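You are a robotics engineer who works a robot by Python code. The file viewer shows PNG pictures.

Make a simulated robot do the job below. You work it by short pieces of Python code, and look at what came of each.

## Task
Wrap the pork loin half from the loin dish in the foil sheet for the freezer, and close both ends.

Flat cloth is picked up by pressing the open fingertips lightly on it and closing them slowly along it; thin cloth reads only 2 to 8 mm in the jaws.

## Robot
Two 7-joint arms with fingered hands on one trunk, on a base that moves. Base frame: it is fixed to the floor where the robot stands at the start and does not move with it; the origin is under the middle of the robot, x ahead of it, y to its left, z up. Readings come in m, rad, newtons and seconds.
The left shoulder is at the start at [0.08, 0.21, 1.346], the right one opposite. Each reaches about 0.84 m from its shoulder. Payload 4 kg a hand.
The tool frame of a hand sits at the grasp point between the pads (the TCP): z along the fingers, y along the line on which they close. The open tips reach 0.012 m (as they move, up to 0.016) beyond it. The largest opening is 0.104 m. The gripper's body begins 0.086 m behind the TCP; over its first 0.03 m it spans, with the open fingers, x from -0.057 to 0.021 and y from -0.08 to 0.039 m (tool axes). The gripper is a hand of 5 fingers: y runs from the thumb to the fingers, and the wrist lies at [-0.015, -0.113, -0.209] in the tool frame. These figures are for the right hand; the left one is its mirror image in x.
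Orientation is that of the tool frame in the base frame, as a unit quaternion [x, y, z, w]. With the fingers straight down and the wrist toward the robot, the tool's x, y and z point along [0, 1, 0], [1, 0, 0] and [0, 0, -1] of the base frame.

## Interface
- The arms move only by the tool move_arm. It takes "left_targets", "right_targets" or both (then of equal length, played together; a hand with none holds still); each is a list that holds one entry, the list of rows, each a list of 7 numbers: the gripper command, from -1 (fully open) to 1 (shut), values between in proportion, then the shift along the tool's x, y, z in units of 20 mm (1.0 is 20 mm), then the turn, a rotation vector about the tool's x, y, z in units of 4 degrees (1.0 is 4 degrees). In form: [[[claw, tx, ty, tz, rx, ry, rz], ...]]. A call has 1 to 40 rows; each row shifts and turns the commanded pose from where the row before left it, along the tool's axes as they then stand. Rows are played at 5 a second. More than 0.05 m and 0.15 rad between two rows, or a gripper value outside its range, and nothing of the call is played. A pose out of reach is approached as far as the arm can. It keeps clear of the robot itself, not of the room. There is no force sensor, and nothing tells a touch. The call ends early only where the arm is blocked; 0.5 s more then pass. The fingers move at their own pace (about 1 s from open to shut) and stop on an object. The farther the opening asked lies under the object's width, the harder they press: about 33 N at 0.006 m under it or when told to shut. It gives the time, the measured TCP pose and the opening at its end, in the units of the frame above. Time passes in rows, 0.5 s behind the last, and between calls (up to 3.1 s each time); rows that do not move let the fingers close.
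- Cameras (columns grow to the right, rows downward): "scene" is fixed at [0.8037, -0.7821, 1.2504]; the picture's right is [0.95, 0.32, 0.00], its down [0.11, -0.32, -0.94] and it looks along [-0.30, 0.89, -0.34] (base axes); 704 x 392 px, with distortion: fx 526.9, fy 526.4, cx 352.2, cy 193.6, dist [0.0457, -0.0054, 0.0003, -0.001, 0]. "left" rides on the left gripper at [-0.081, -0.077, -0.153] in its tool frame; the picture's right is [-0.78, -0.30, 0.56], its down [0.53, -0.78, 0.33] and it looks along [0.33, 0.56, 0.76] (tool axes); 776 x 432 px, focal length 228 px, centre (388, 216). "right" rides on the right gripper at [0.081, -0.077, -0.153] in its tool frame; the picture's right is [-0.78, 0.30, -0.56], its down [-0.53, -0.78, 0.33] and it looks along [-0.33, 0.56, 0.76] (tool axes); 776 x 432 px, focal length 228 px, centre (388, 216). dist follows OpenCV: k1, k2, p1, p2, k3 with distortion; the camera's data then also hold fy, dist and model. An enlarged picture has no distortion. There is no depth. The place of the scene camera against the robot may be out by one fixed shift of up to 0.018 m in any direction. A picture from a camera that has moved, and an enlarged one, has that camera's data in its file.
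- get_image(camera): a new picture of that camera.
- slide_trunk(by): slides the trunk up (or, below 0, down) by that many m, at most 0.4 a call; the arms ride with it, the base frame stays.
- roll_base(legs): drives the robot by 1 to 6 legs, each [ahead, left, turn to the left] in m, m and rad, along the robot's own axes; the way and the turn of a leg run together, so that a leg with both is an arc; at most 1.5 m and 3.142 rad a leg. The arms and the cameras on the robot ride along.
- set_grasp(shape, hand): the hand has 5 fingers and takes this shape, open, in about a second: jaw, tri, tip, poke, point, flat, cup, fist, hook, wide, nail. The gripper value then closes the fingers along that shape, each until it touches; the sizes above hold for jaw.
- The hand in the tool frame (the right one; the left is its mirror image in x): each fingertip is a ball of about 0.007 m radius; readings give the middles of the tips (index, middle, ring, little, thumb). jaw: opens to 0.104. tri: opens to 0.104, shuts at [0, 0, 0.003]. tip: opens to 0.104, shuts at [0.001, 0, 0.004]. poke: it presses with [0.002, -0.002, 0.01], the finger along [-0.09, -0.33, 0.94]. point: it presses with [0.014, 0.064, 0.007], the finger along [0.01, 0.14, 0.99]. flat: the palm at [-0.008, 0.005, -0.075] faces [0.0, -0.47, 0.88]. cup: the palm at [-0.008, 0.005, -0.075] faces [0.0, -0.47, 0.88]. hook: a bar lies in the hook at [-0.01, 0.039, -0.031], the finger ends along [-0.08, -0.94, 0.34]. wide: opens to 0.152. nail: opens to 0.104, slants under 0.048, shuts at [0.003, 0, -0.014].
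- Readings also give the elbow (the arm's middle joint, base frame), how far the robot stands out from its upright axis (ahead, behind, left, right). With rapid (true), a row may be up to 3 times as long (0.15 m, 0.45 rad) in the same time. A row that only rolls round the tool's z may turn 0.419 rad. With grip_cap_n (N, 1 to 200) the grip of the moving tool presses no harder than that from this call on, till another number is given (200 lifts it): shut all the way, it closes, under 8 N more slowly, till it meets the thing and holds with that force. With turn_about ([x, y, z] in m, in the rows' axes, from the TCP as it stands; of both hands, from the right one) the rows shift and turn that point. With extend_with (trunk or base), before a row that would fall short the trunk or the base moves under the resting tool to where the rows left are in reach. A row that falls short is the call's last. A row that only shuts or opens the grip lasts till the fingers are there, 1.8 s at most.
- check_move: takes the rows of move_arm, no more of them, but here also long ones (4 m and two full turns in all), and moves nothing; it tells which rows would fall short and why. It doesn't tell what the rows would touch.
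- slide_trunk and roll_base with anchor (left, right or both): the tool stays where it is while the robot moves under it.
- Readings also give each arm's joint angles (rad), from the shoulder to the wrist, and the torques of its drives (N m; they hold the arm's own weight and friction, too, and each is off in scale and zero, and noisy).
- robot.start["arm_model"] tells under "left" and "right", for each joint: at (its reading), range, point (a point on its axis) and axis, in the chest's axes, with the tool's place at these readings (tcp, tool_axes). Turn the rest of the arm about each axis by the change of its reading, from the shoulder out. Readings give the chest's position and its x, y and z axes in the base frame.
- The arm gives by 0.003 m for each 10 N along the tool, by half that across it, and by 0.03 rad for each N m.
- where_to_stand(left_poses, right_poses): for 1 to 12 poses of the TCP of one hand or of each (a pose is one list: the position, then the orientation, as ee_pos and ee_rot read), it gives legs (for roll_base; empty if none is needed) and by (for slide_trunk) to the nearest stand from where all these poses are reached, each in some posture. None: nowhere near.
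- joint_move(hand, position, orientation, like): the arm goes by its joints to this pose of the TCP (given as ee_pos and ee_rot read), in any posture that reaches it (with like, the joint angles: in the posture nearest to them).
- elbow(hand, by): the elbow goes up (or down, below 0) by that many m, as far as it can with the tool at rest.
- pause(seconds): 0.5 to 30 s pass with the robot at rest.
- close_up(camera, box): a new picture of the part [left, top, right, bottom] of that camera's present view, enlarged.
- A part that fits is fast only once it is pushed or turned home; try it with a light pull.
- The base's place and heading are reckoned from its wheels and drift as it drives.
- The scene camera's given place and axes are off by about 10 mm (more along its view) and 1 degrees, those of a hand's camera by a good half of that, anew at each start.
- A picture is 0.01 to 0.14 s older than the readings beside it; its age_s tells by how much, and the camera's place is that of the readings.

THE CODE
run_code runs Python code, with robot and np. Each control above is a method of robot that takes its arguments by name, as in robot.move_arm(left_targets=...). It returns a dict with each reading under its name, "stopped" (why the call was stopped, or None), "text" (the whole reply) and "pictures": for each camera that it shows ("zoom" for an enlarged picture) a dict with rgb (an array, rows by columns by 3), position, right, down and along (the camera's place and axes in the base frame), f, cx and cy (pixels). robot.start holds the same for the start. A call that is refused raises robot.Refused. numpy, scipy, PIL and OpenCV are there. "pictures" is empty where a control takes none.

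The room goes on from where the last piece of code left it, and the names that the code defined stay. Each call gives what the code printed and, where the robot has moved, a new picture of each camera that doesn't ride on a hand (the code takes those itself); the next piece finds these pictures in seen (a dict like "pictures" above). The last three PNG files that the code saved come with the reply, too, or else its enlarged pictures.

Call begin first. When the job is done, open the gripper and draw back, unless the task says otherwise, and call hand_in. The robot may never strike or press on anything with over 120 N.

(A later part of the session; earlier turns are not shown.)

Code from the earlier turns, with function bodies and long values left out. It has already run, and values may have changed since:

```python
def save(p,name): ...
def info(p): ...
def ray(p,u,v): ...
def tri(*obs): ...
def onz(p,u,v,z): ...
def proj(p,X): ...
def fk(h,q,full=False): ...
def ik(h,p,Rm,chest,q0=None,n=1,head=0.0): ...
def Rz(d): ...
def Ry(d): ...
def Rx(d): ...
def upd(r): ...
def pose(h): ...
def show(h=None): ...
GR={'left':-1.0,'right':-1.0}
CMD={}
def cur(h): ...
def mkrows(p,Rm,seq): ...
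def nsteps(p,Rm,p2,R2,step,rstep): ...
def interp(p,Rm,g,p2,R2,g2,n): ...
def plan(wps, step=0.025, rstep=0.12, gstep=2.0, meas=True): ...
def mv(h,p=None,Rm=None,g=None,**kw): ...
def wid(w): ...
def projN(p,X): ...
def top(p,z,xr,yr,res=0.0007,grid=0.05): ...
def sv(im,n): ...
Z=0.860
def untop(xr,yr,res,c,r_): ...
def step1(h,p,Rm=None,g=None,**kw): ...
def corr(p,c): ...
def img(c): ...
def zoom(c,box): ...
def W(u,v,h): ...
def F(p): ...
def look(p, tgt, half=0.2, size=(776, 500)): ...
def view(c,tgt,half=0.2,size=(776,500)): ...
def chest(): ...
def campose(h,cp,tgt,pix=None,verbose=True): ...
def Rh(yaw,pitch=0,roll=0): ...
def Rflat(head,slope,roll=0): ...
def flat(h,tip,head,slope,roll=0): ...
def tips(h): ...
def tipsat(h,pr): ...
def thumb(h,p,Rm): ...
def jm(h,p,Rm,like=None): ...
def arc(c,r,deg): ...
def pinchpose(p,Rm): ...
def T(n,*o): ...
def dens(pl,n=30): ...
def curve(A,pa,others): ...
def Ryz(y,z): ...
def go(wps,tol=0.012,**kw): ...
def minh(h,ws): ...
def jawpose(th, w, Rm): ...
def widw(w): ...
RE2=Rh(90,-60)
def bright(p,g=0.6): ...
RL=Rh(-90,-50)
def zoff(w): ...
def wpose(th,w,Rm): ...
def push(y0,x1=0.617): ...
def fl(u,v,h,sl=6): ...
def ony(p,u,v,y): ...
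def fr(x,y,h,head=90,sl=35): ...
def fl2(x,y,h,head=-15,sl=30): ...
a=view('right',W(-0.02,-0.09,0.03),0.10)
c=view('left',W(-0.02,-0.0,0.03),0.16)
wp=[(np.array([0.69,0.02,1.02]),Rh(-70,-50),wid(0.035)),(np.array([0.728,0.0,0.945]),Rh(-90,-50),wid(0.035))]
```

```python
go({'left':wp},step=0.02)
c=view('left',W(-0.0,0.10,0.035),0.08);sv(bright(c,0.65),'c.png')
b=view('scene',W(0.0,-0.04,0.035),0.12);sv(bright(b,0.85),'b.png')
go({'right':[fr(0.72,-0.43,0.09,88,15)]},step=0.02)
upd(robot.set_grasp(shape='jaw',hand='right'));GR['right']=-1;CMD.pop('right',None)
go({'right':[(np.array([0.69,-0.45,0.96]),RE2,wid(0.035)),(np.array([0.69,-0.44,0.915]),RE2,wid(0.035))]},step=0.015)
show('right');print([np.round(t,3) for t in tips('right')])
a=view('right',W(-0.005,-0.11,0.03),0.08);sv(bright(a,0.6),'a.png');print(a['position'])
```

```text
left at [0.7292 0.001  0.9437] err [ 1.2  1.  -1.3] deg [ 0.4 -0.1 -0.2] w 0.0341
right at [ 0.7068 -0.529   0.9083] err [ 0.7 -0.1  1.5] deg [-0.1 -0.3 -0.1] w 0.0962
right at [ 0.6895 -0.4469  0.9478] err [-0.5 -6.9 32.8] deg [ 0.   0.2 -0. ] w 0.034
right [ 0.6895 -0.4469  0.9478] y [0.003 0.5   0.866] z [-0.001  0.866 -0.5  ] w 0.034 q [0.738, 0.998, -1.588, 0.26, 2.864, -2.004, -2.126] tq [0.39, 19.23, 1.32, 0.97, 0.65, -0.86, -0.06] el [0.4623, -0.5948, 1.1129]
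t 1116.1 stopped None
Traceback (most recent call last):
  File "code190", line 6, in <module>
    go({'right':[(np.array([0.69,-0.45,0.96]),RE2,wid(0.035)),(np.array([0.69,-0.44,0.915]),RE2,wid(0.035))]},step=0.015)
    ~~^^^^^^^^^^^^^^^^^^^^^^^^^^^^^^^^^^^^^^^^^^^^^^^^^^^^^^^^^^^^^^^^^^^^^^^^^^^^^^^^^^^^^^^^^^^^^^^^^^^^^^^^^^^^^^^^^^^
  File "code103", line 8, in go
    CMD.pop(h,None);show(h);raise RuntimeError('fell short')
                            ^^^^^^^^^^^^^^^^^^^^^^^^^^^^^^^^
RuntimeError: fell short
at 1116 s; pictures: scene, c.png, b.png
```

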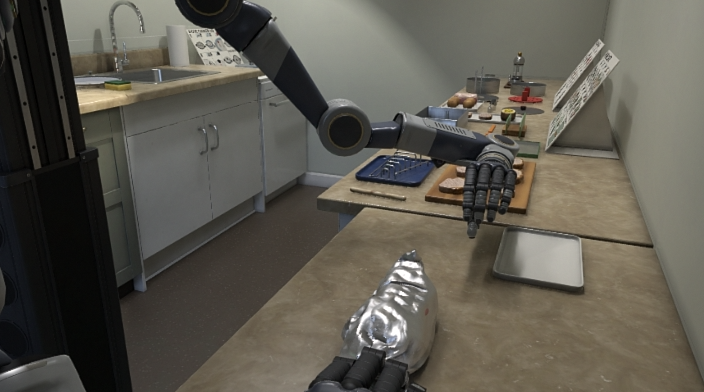

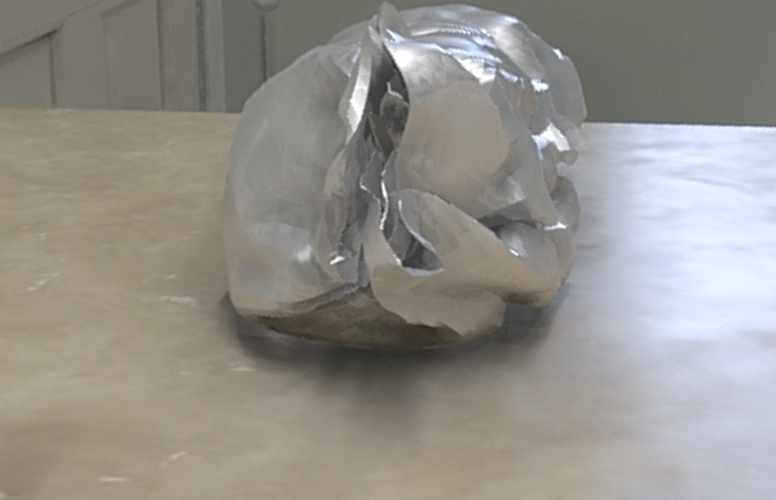

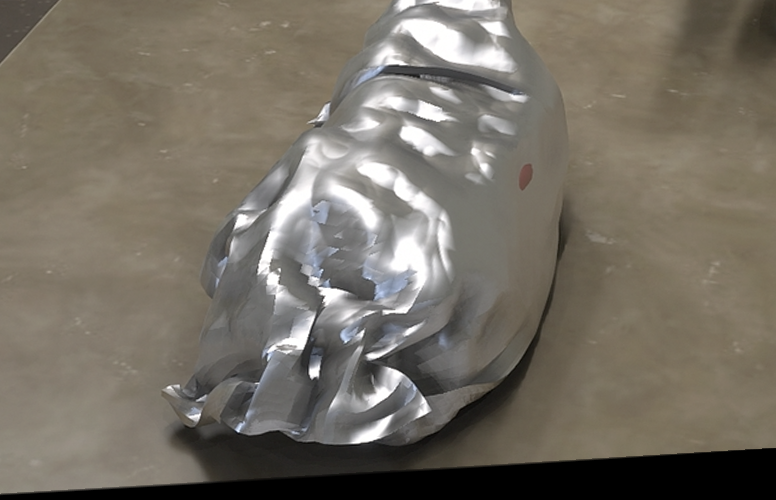

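```python
a=view('right',W(-0.005,-0.11,0.03),0.08);sv(bright(a,0.6),'a.png');print(a['position'])
go({'left':[(np.array([0.72,0.0,1.0]),RL,wid(0.035)),(np.array([0.69,-0.03,1.02]),Rh(-60,-50),wid(0.035)),(np.array([0.62,-0.10,1.02]),Rh(-35,-50),wid(0.035))]},step=0.02)
upd(robot.set_grasp(shape='flat',hand='left'));upd(robot.pause(seconds=0.6));GR['left']=-1;CMD.pop('left',None)
go({'left':[fl2(0.66,-0.21,0.12,-15,20)]},step=0.02)
c=view('left',W(-0.0,-0.0,0.04),0.15);sv(bright(c,0.7),'c.png')
show('left')
print(F(onz(b,526,177,Z+0.045)),F(onz(b,526,177,Z+0.05)),F(onz(b,526,177,Z+0.04)))
```

```text
[ 0.611  -0.6159  0.961 ]
left at [ 0.6203 -0.0998  1.0187] err [ 0.3  0.2 -1.3] deg [ 0.5 -0.   0.3] w 0.0341
left at [ 0.5583 -0.1941  0.9457] err [ 0.2 -0.6  0.1] deg [-0.3  0.1 -0.1] w 0.0
left [ 0.5583 -0.1941  0.9457] y [ 0.956 -0.257  0.139] z [ 0.132 -0.042 -0.99 ] w 0.0 q [0.63, -0.456, -1.204, 2.173, -0.525, -1.173, 0.096] tq [-0.37, -3.32, -1.9, 4.52, 0.06, 0.91, 0.0] el [0.1658, -0.0541, 1.0092]
t 1123.4 stopped None
[ 0.0364 -0.0037  0.045 ] [ 0.0377 -0.0118  0.05  ] [0.0351 0.0045 0.04  ]
at 1123 s; pictures: scene, a.png, c.png
```

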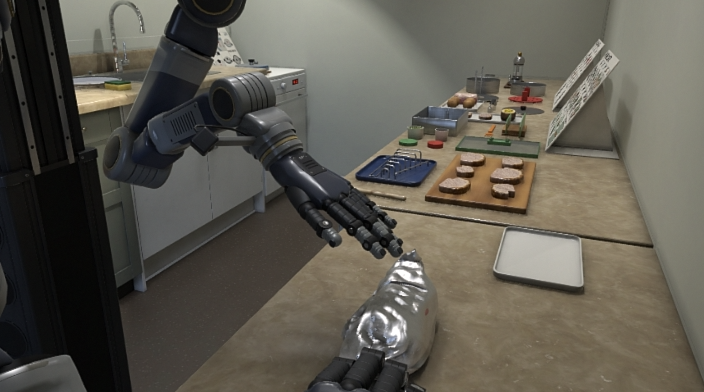

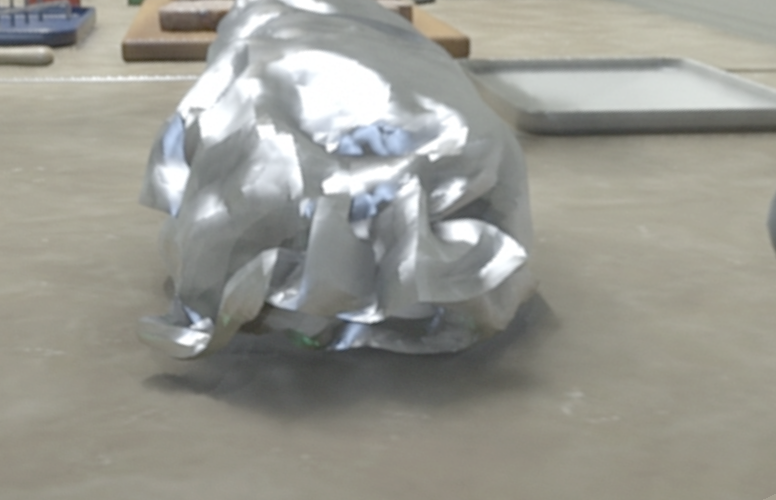

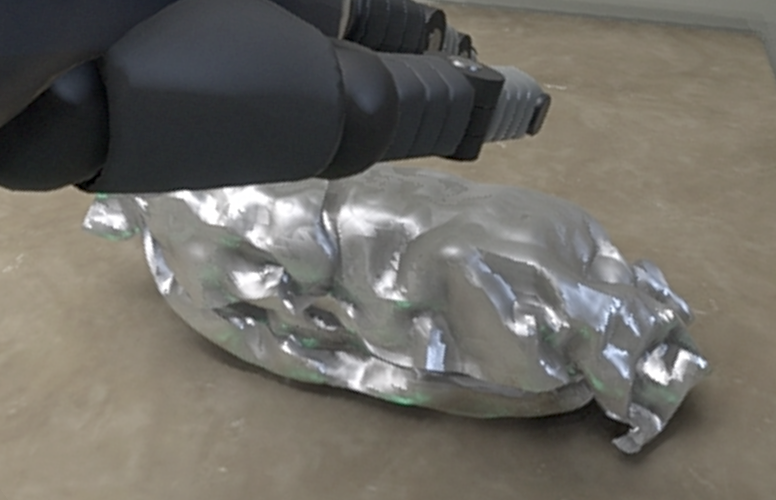

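```python
go({'left':[fl2(0.664,-0.212,0.085,-10,22)]},step=0.01)
go({'left':[fl2(0.664,-0.212,0.067,-10,22),fl2(0.669,-0.212,0.066,-10,22)]},step=0.002)
show('left');print([F(t) for t in tips('left')])
b=view('scene',W(0.0,-0.03,0.035),0.11);sv(bright(b,0.85),'a.png')
go({'left':[fl2(0.669,-0.212,0.085,-10,22),fl2(0.64,-0.20,0.13,-10,22)]},step=0.008)
b=view('scene',W(0.0,-0.03,0.035),0.11);sv(bright(b,0.85),'b.png')
```

```text
left at [ 0.56   -0.2048  0.9143] err [ 0.1 -0.6  0.1] deg [-0.1 -0.  -0.2] w 0.0
left at [ 0.5652 -0.2043  0.895 ] err [ 0.3 -0.1 -0.2] deg [-0.2 -0.1 -0.3] w 0.0
left [ 0.5652 -0.2043  0.895 ] y [ 0.978 -0.178  0.107] z [ 0.104 -0.022 -0.994] w 0.0 q [0.62, -0.459, -1.178, 1.997, -0.621, -1.056, 0.276] tq [-0.49, -2.39, -1.91, 4.84, -0.13, 0.83, 0.01] el [0.1621, -0.0521, 1.0098]
t 1127.5 stopped None
[array([-0.0107, -0.0279,  0.0695]), array([ 0.0043, -0.0067,  0.0653]), array([-0.0027,  0.0157,  0.0659]), array([-0.0186,  0.0421,  0.0791]), array([-0.0571, -0.0474,  0.0878])]
left at [ 0.5352 -0.1919  0.96  ] err [-0.7  0.3  0.8] deg [-0.  -0.1 -0.2] w 0.0
at 1130 s; pictures: scene, a.png, b.png
```

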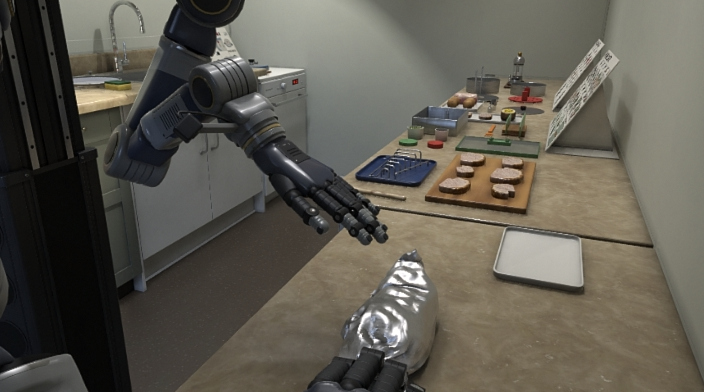

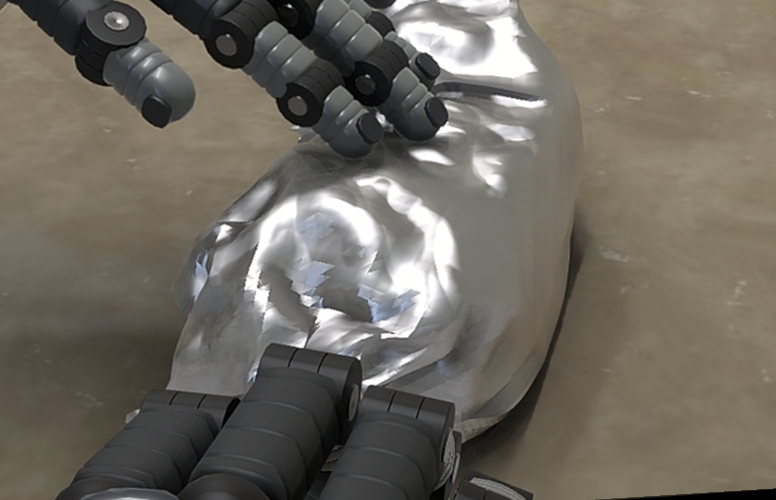

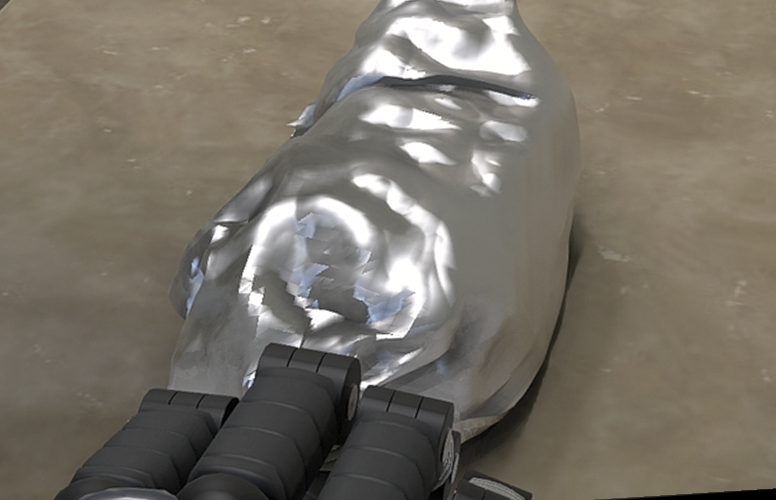

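```python
go({'left':[(np.array([0.58,-0.06,1.04]),Rh(-25,-25),-1)]},step=0.02)
upd(robot.set_grasp(shape='jaw',hand='left'));GR['left']=-1;CMD.pop('left',None)
go({'left':[(np.array([0.66,0.0,1.04]),Rh(-50,-40),-1)]},step=0.02)
CMD.pop('right',None)
go({'right':[(np.array([0.67,-0.43,1.04]),RE2,-1),(np.array([0.66,-0.36,1.07]),Rh(5),-1)]},step=0.02)
upd(robot.pause(seconds=8))
show('left');show('right')
a=view('right',W(-0.0,-0.0,0.03),0.18);sv(bright(a,0.8),'a.png')
c=view('left',W(-0.0,0.03,0.035),0.13);sv(bright(c,0.75),'c.png')
b=view('scene',W(0.0,-0.03,0.035),0.13);sv(bright(b,0.85),'b.png')
```

```text
left at [ 0.5806 -0.0598  1.0395] err [ 0.6  0.2 -0.5] deg [-0.5  0.  -0. ] w 0.0
left at [0.6605 0.0007 1.0384] err [ 0.5  0.7 -1.6] deg [ 0.1  0.  -0.3] w 0.0966
right at [ 0.6573 -0.3592  1.0704] err [-2.7  0.8  0.4] deg [-0.1 -0.6 -0.5] w 0.0975
left [0.6607 0.0012 1.0386] y [ 0.491 -0.589  0.642] z [ 0.41  -0.493 -0.767] w 0.0966 q [0.665, 0.18, -0.044, 1.864, 1.34, -1.6, -1.094] tq [-0.07, 9.07, 0.01, 4.06, 1.75, 0.47, 0.03] el [0.317, 0.0315, 0.9729]
t 1147.7 stopped None
right [ 0.6586 -0.3594  1.0702] y [0.997 0.081 0.01 ] z [ 0.01  -0.001 -1.   ] w 0.0975 q [0.962, 1.613, -1.564, 2.131, 1.007, -1.269, 1.183] tq [0.23, 13.39, 3.72, -1.01, -0.55, 0.49, -0.07] el [0.4423, -0.6669, 1.284]
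t 1147.7 stopped None
at 1150 s; pictures: scene, a.png, c.png, b.png
```

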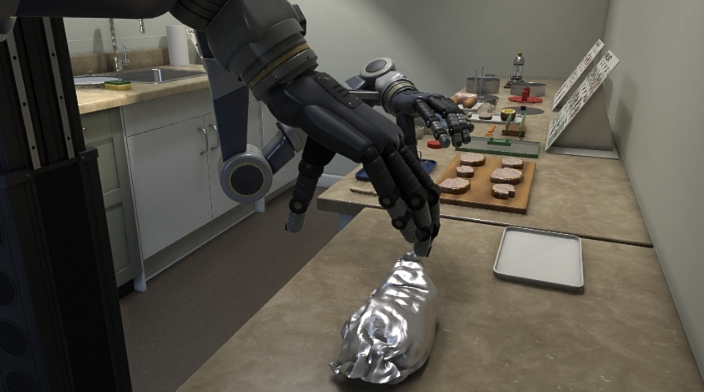

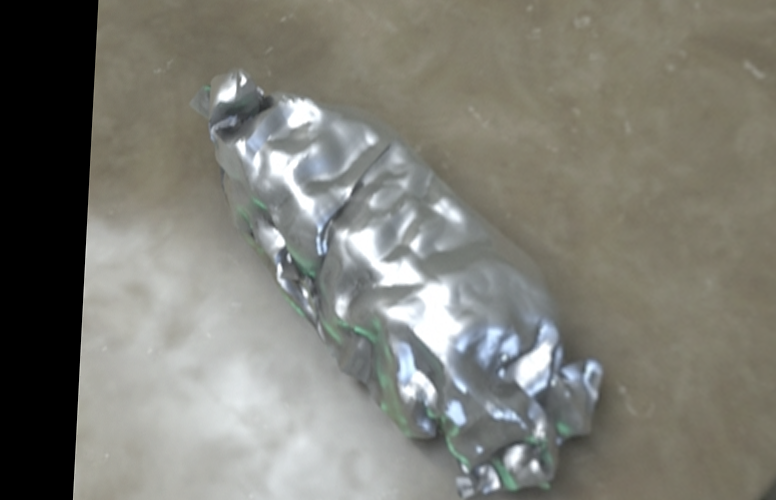

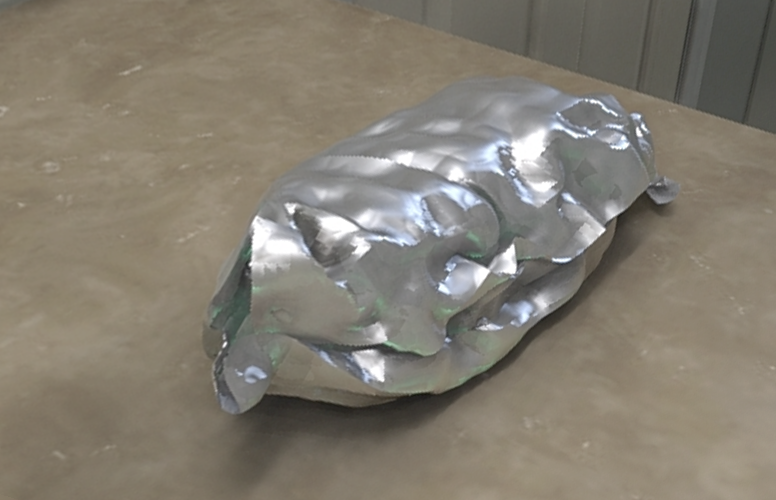

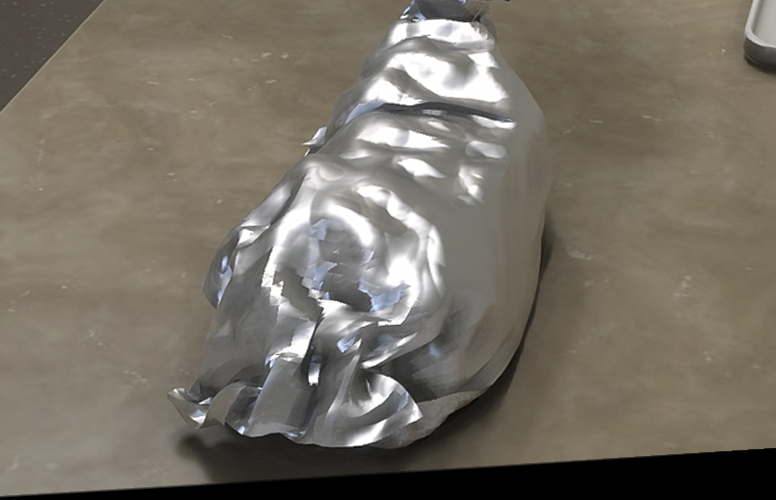

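```python
go({'right':[(np.array([0.61,-0.45,1.10]),Rh(15,-10),-1)],'left':[(np.array([0.63,0.06,1.10]),Rh(-45,-35),-1)]},step=0.02)
upd(robot.pause(seconds=2))
show('left');show('right')
b=view('scene',W(0.0,-0.03,0.035),0.14);sv(bright(b,0.85),'b.png')
```

```text
right at [ 0.6073 -0.4473  1.0991] err [-2.7  2.7 -0.9] deg [ 0.2 -0.4 -0.4] w 0.0975
left at [0.6317 0.0625 1.1002] err [1.7 2.5 0.2] deg [ 0.3  0.2 -0. ] w 0.0966
left [0.6316 0.0625 1.1002] y [ 0.581 -0.582  0.568] z [ 0.402 -0.402 -0.823] w 0.0966 q [0.813, 0.358, 0.009, 1.97, 1.356, -1.813, -0.846] tq [0.03, 10.29, 0.32, 2.9, 1.43, 0.69, 0.05] el [0.3505, 0.0757, 0.9881]
t 1156.5 stopped None
right [ 0.6072 -0.4471  1.099 ] y [0.952 0.248 0.18 ] z [ 0.174  0.046 -0.984] w 0.0975 q [1.642, 1.571, -1.517, 2.335, 1.19, -0.873, 0.581] tq [0.26, 10.98, 3.17, -1.02, -0.32, 1.23, -0.05] el [0.2445, -0.7071, 1.2717]
t 1156.5 stopped None
at 1157 s; pictures: scene, b.png
```

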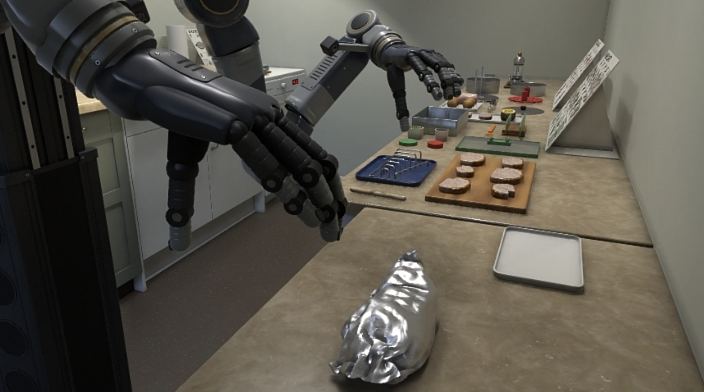

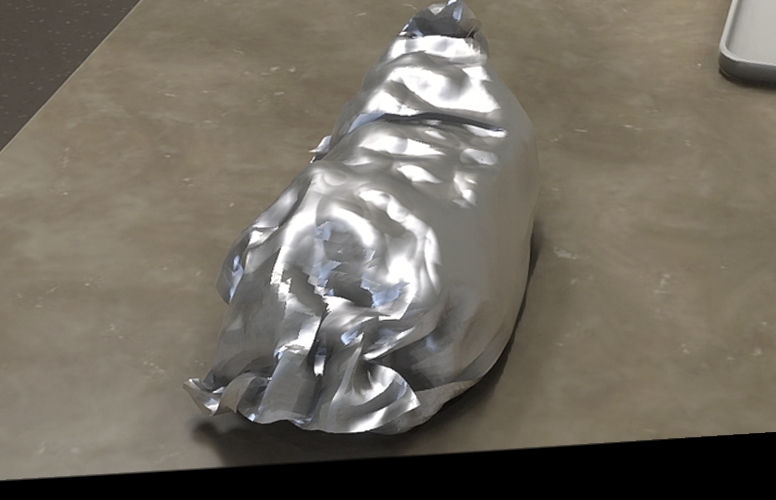

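Request:
hand_in()

```text
Handed in.
```

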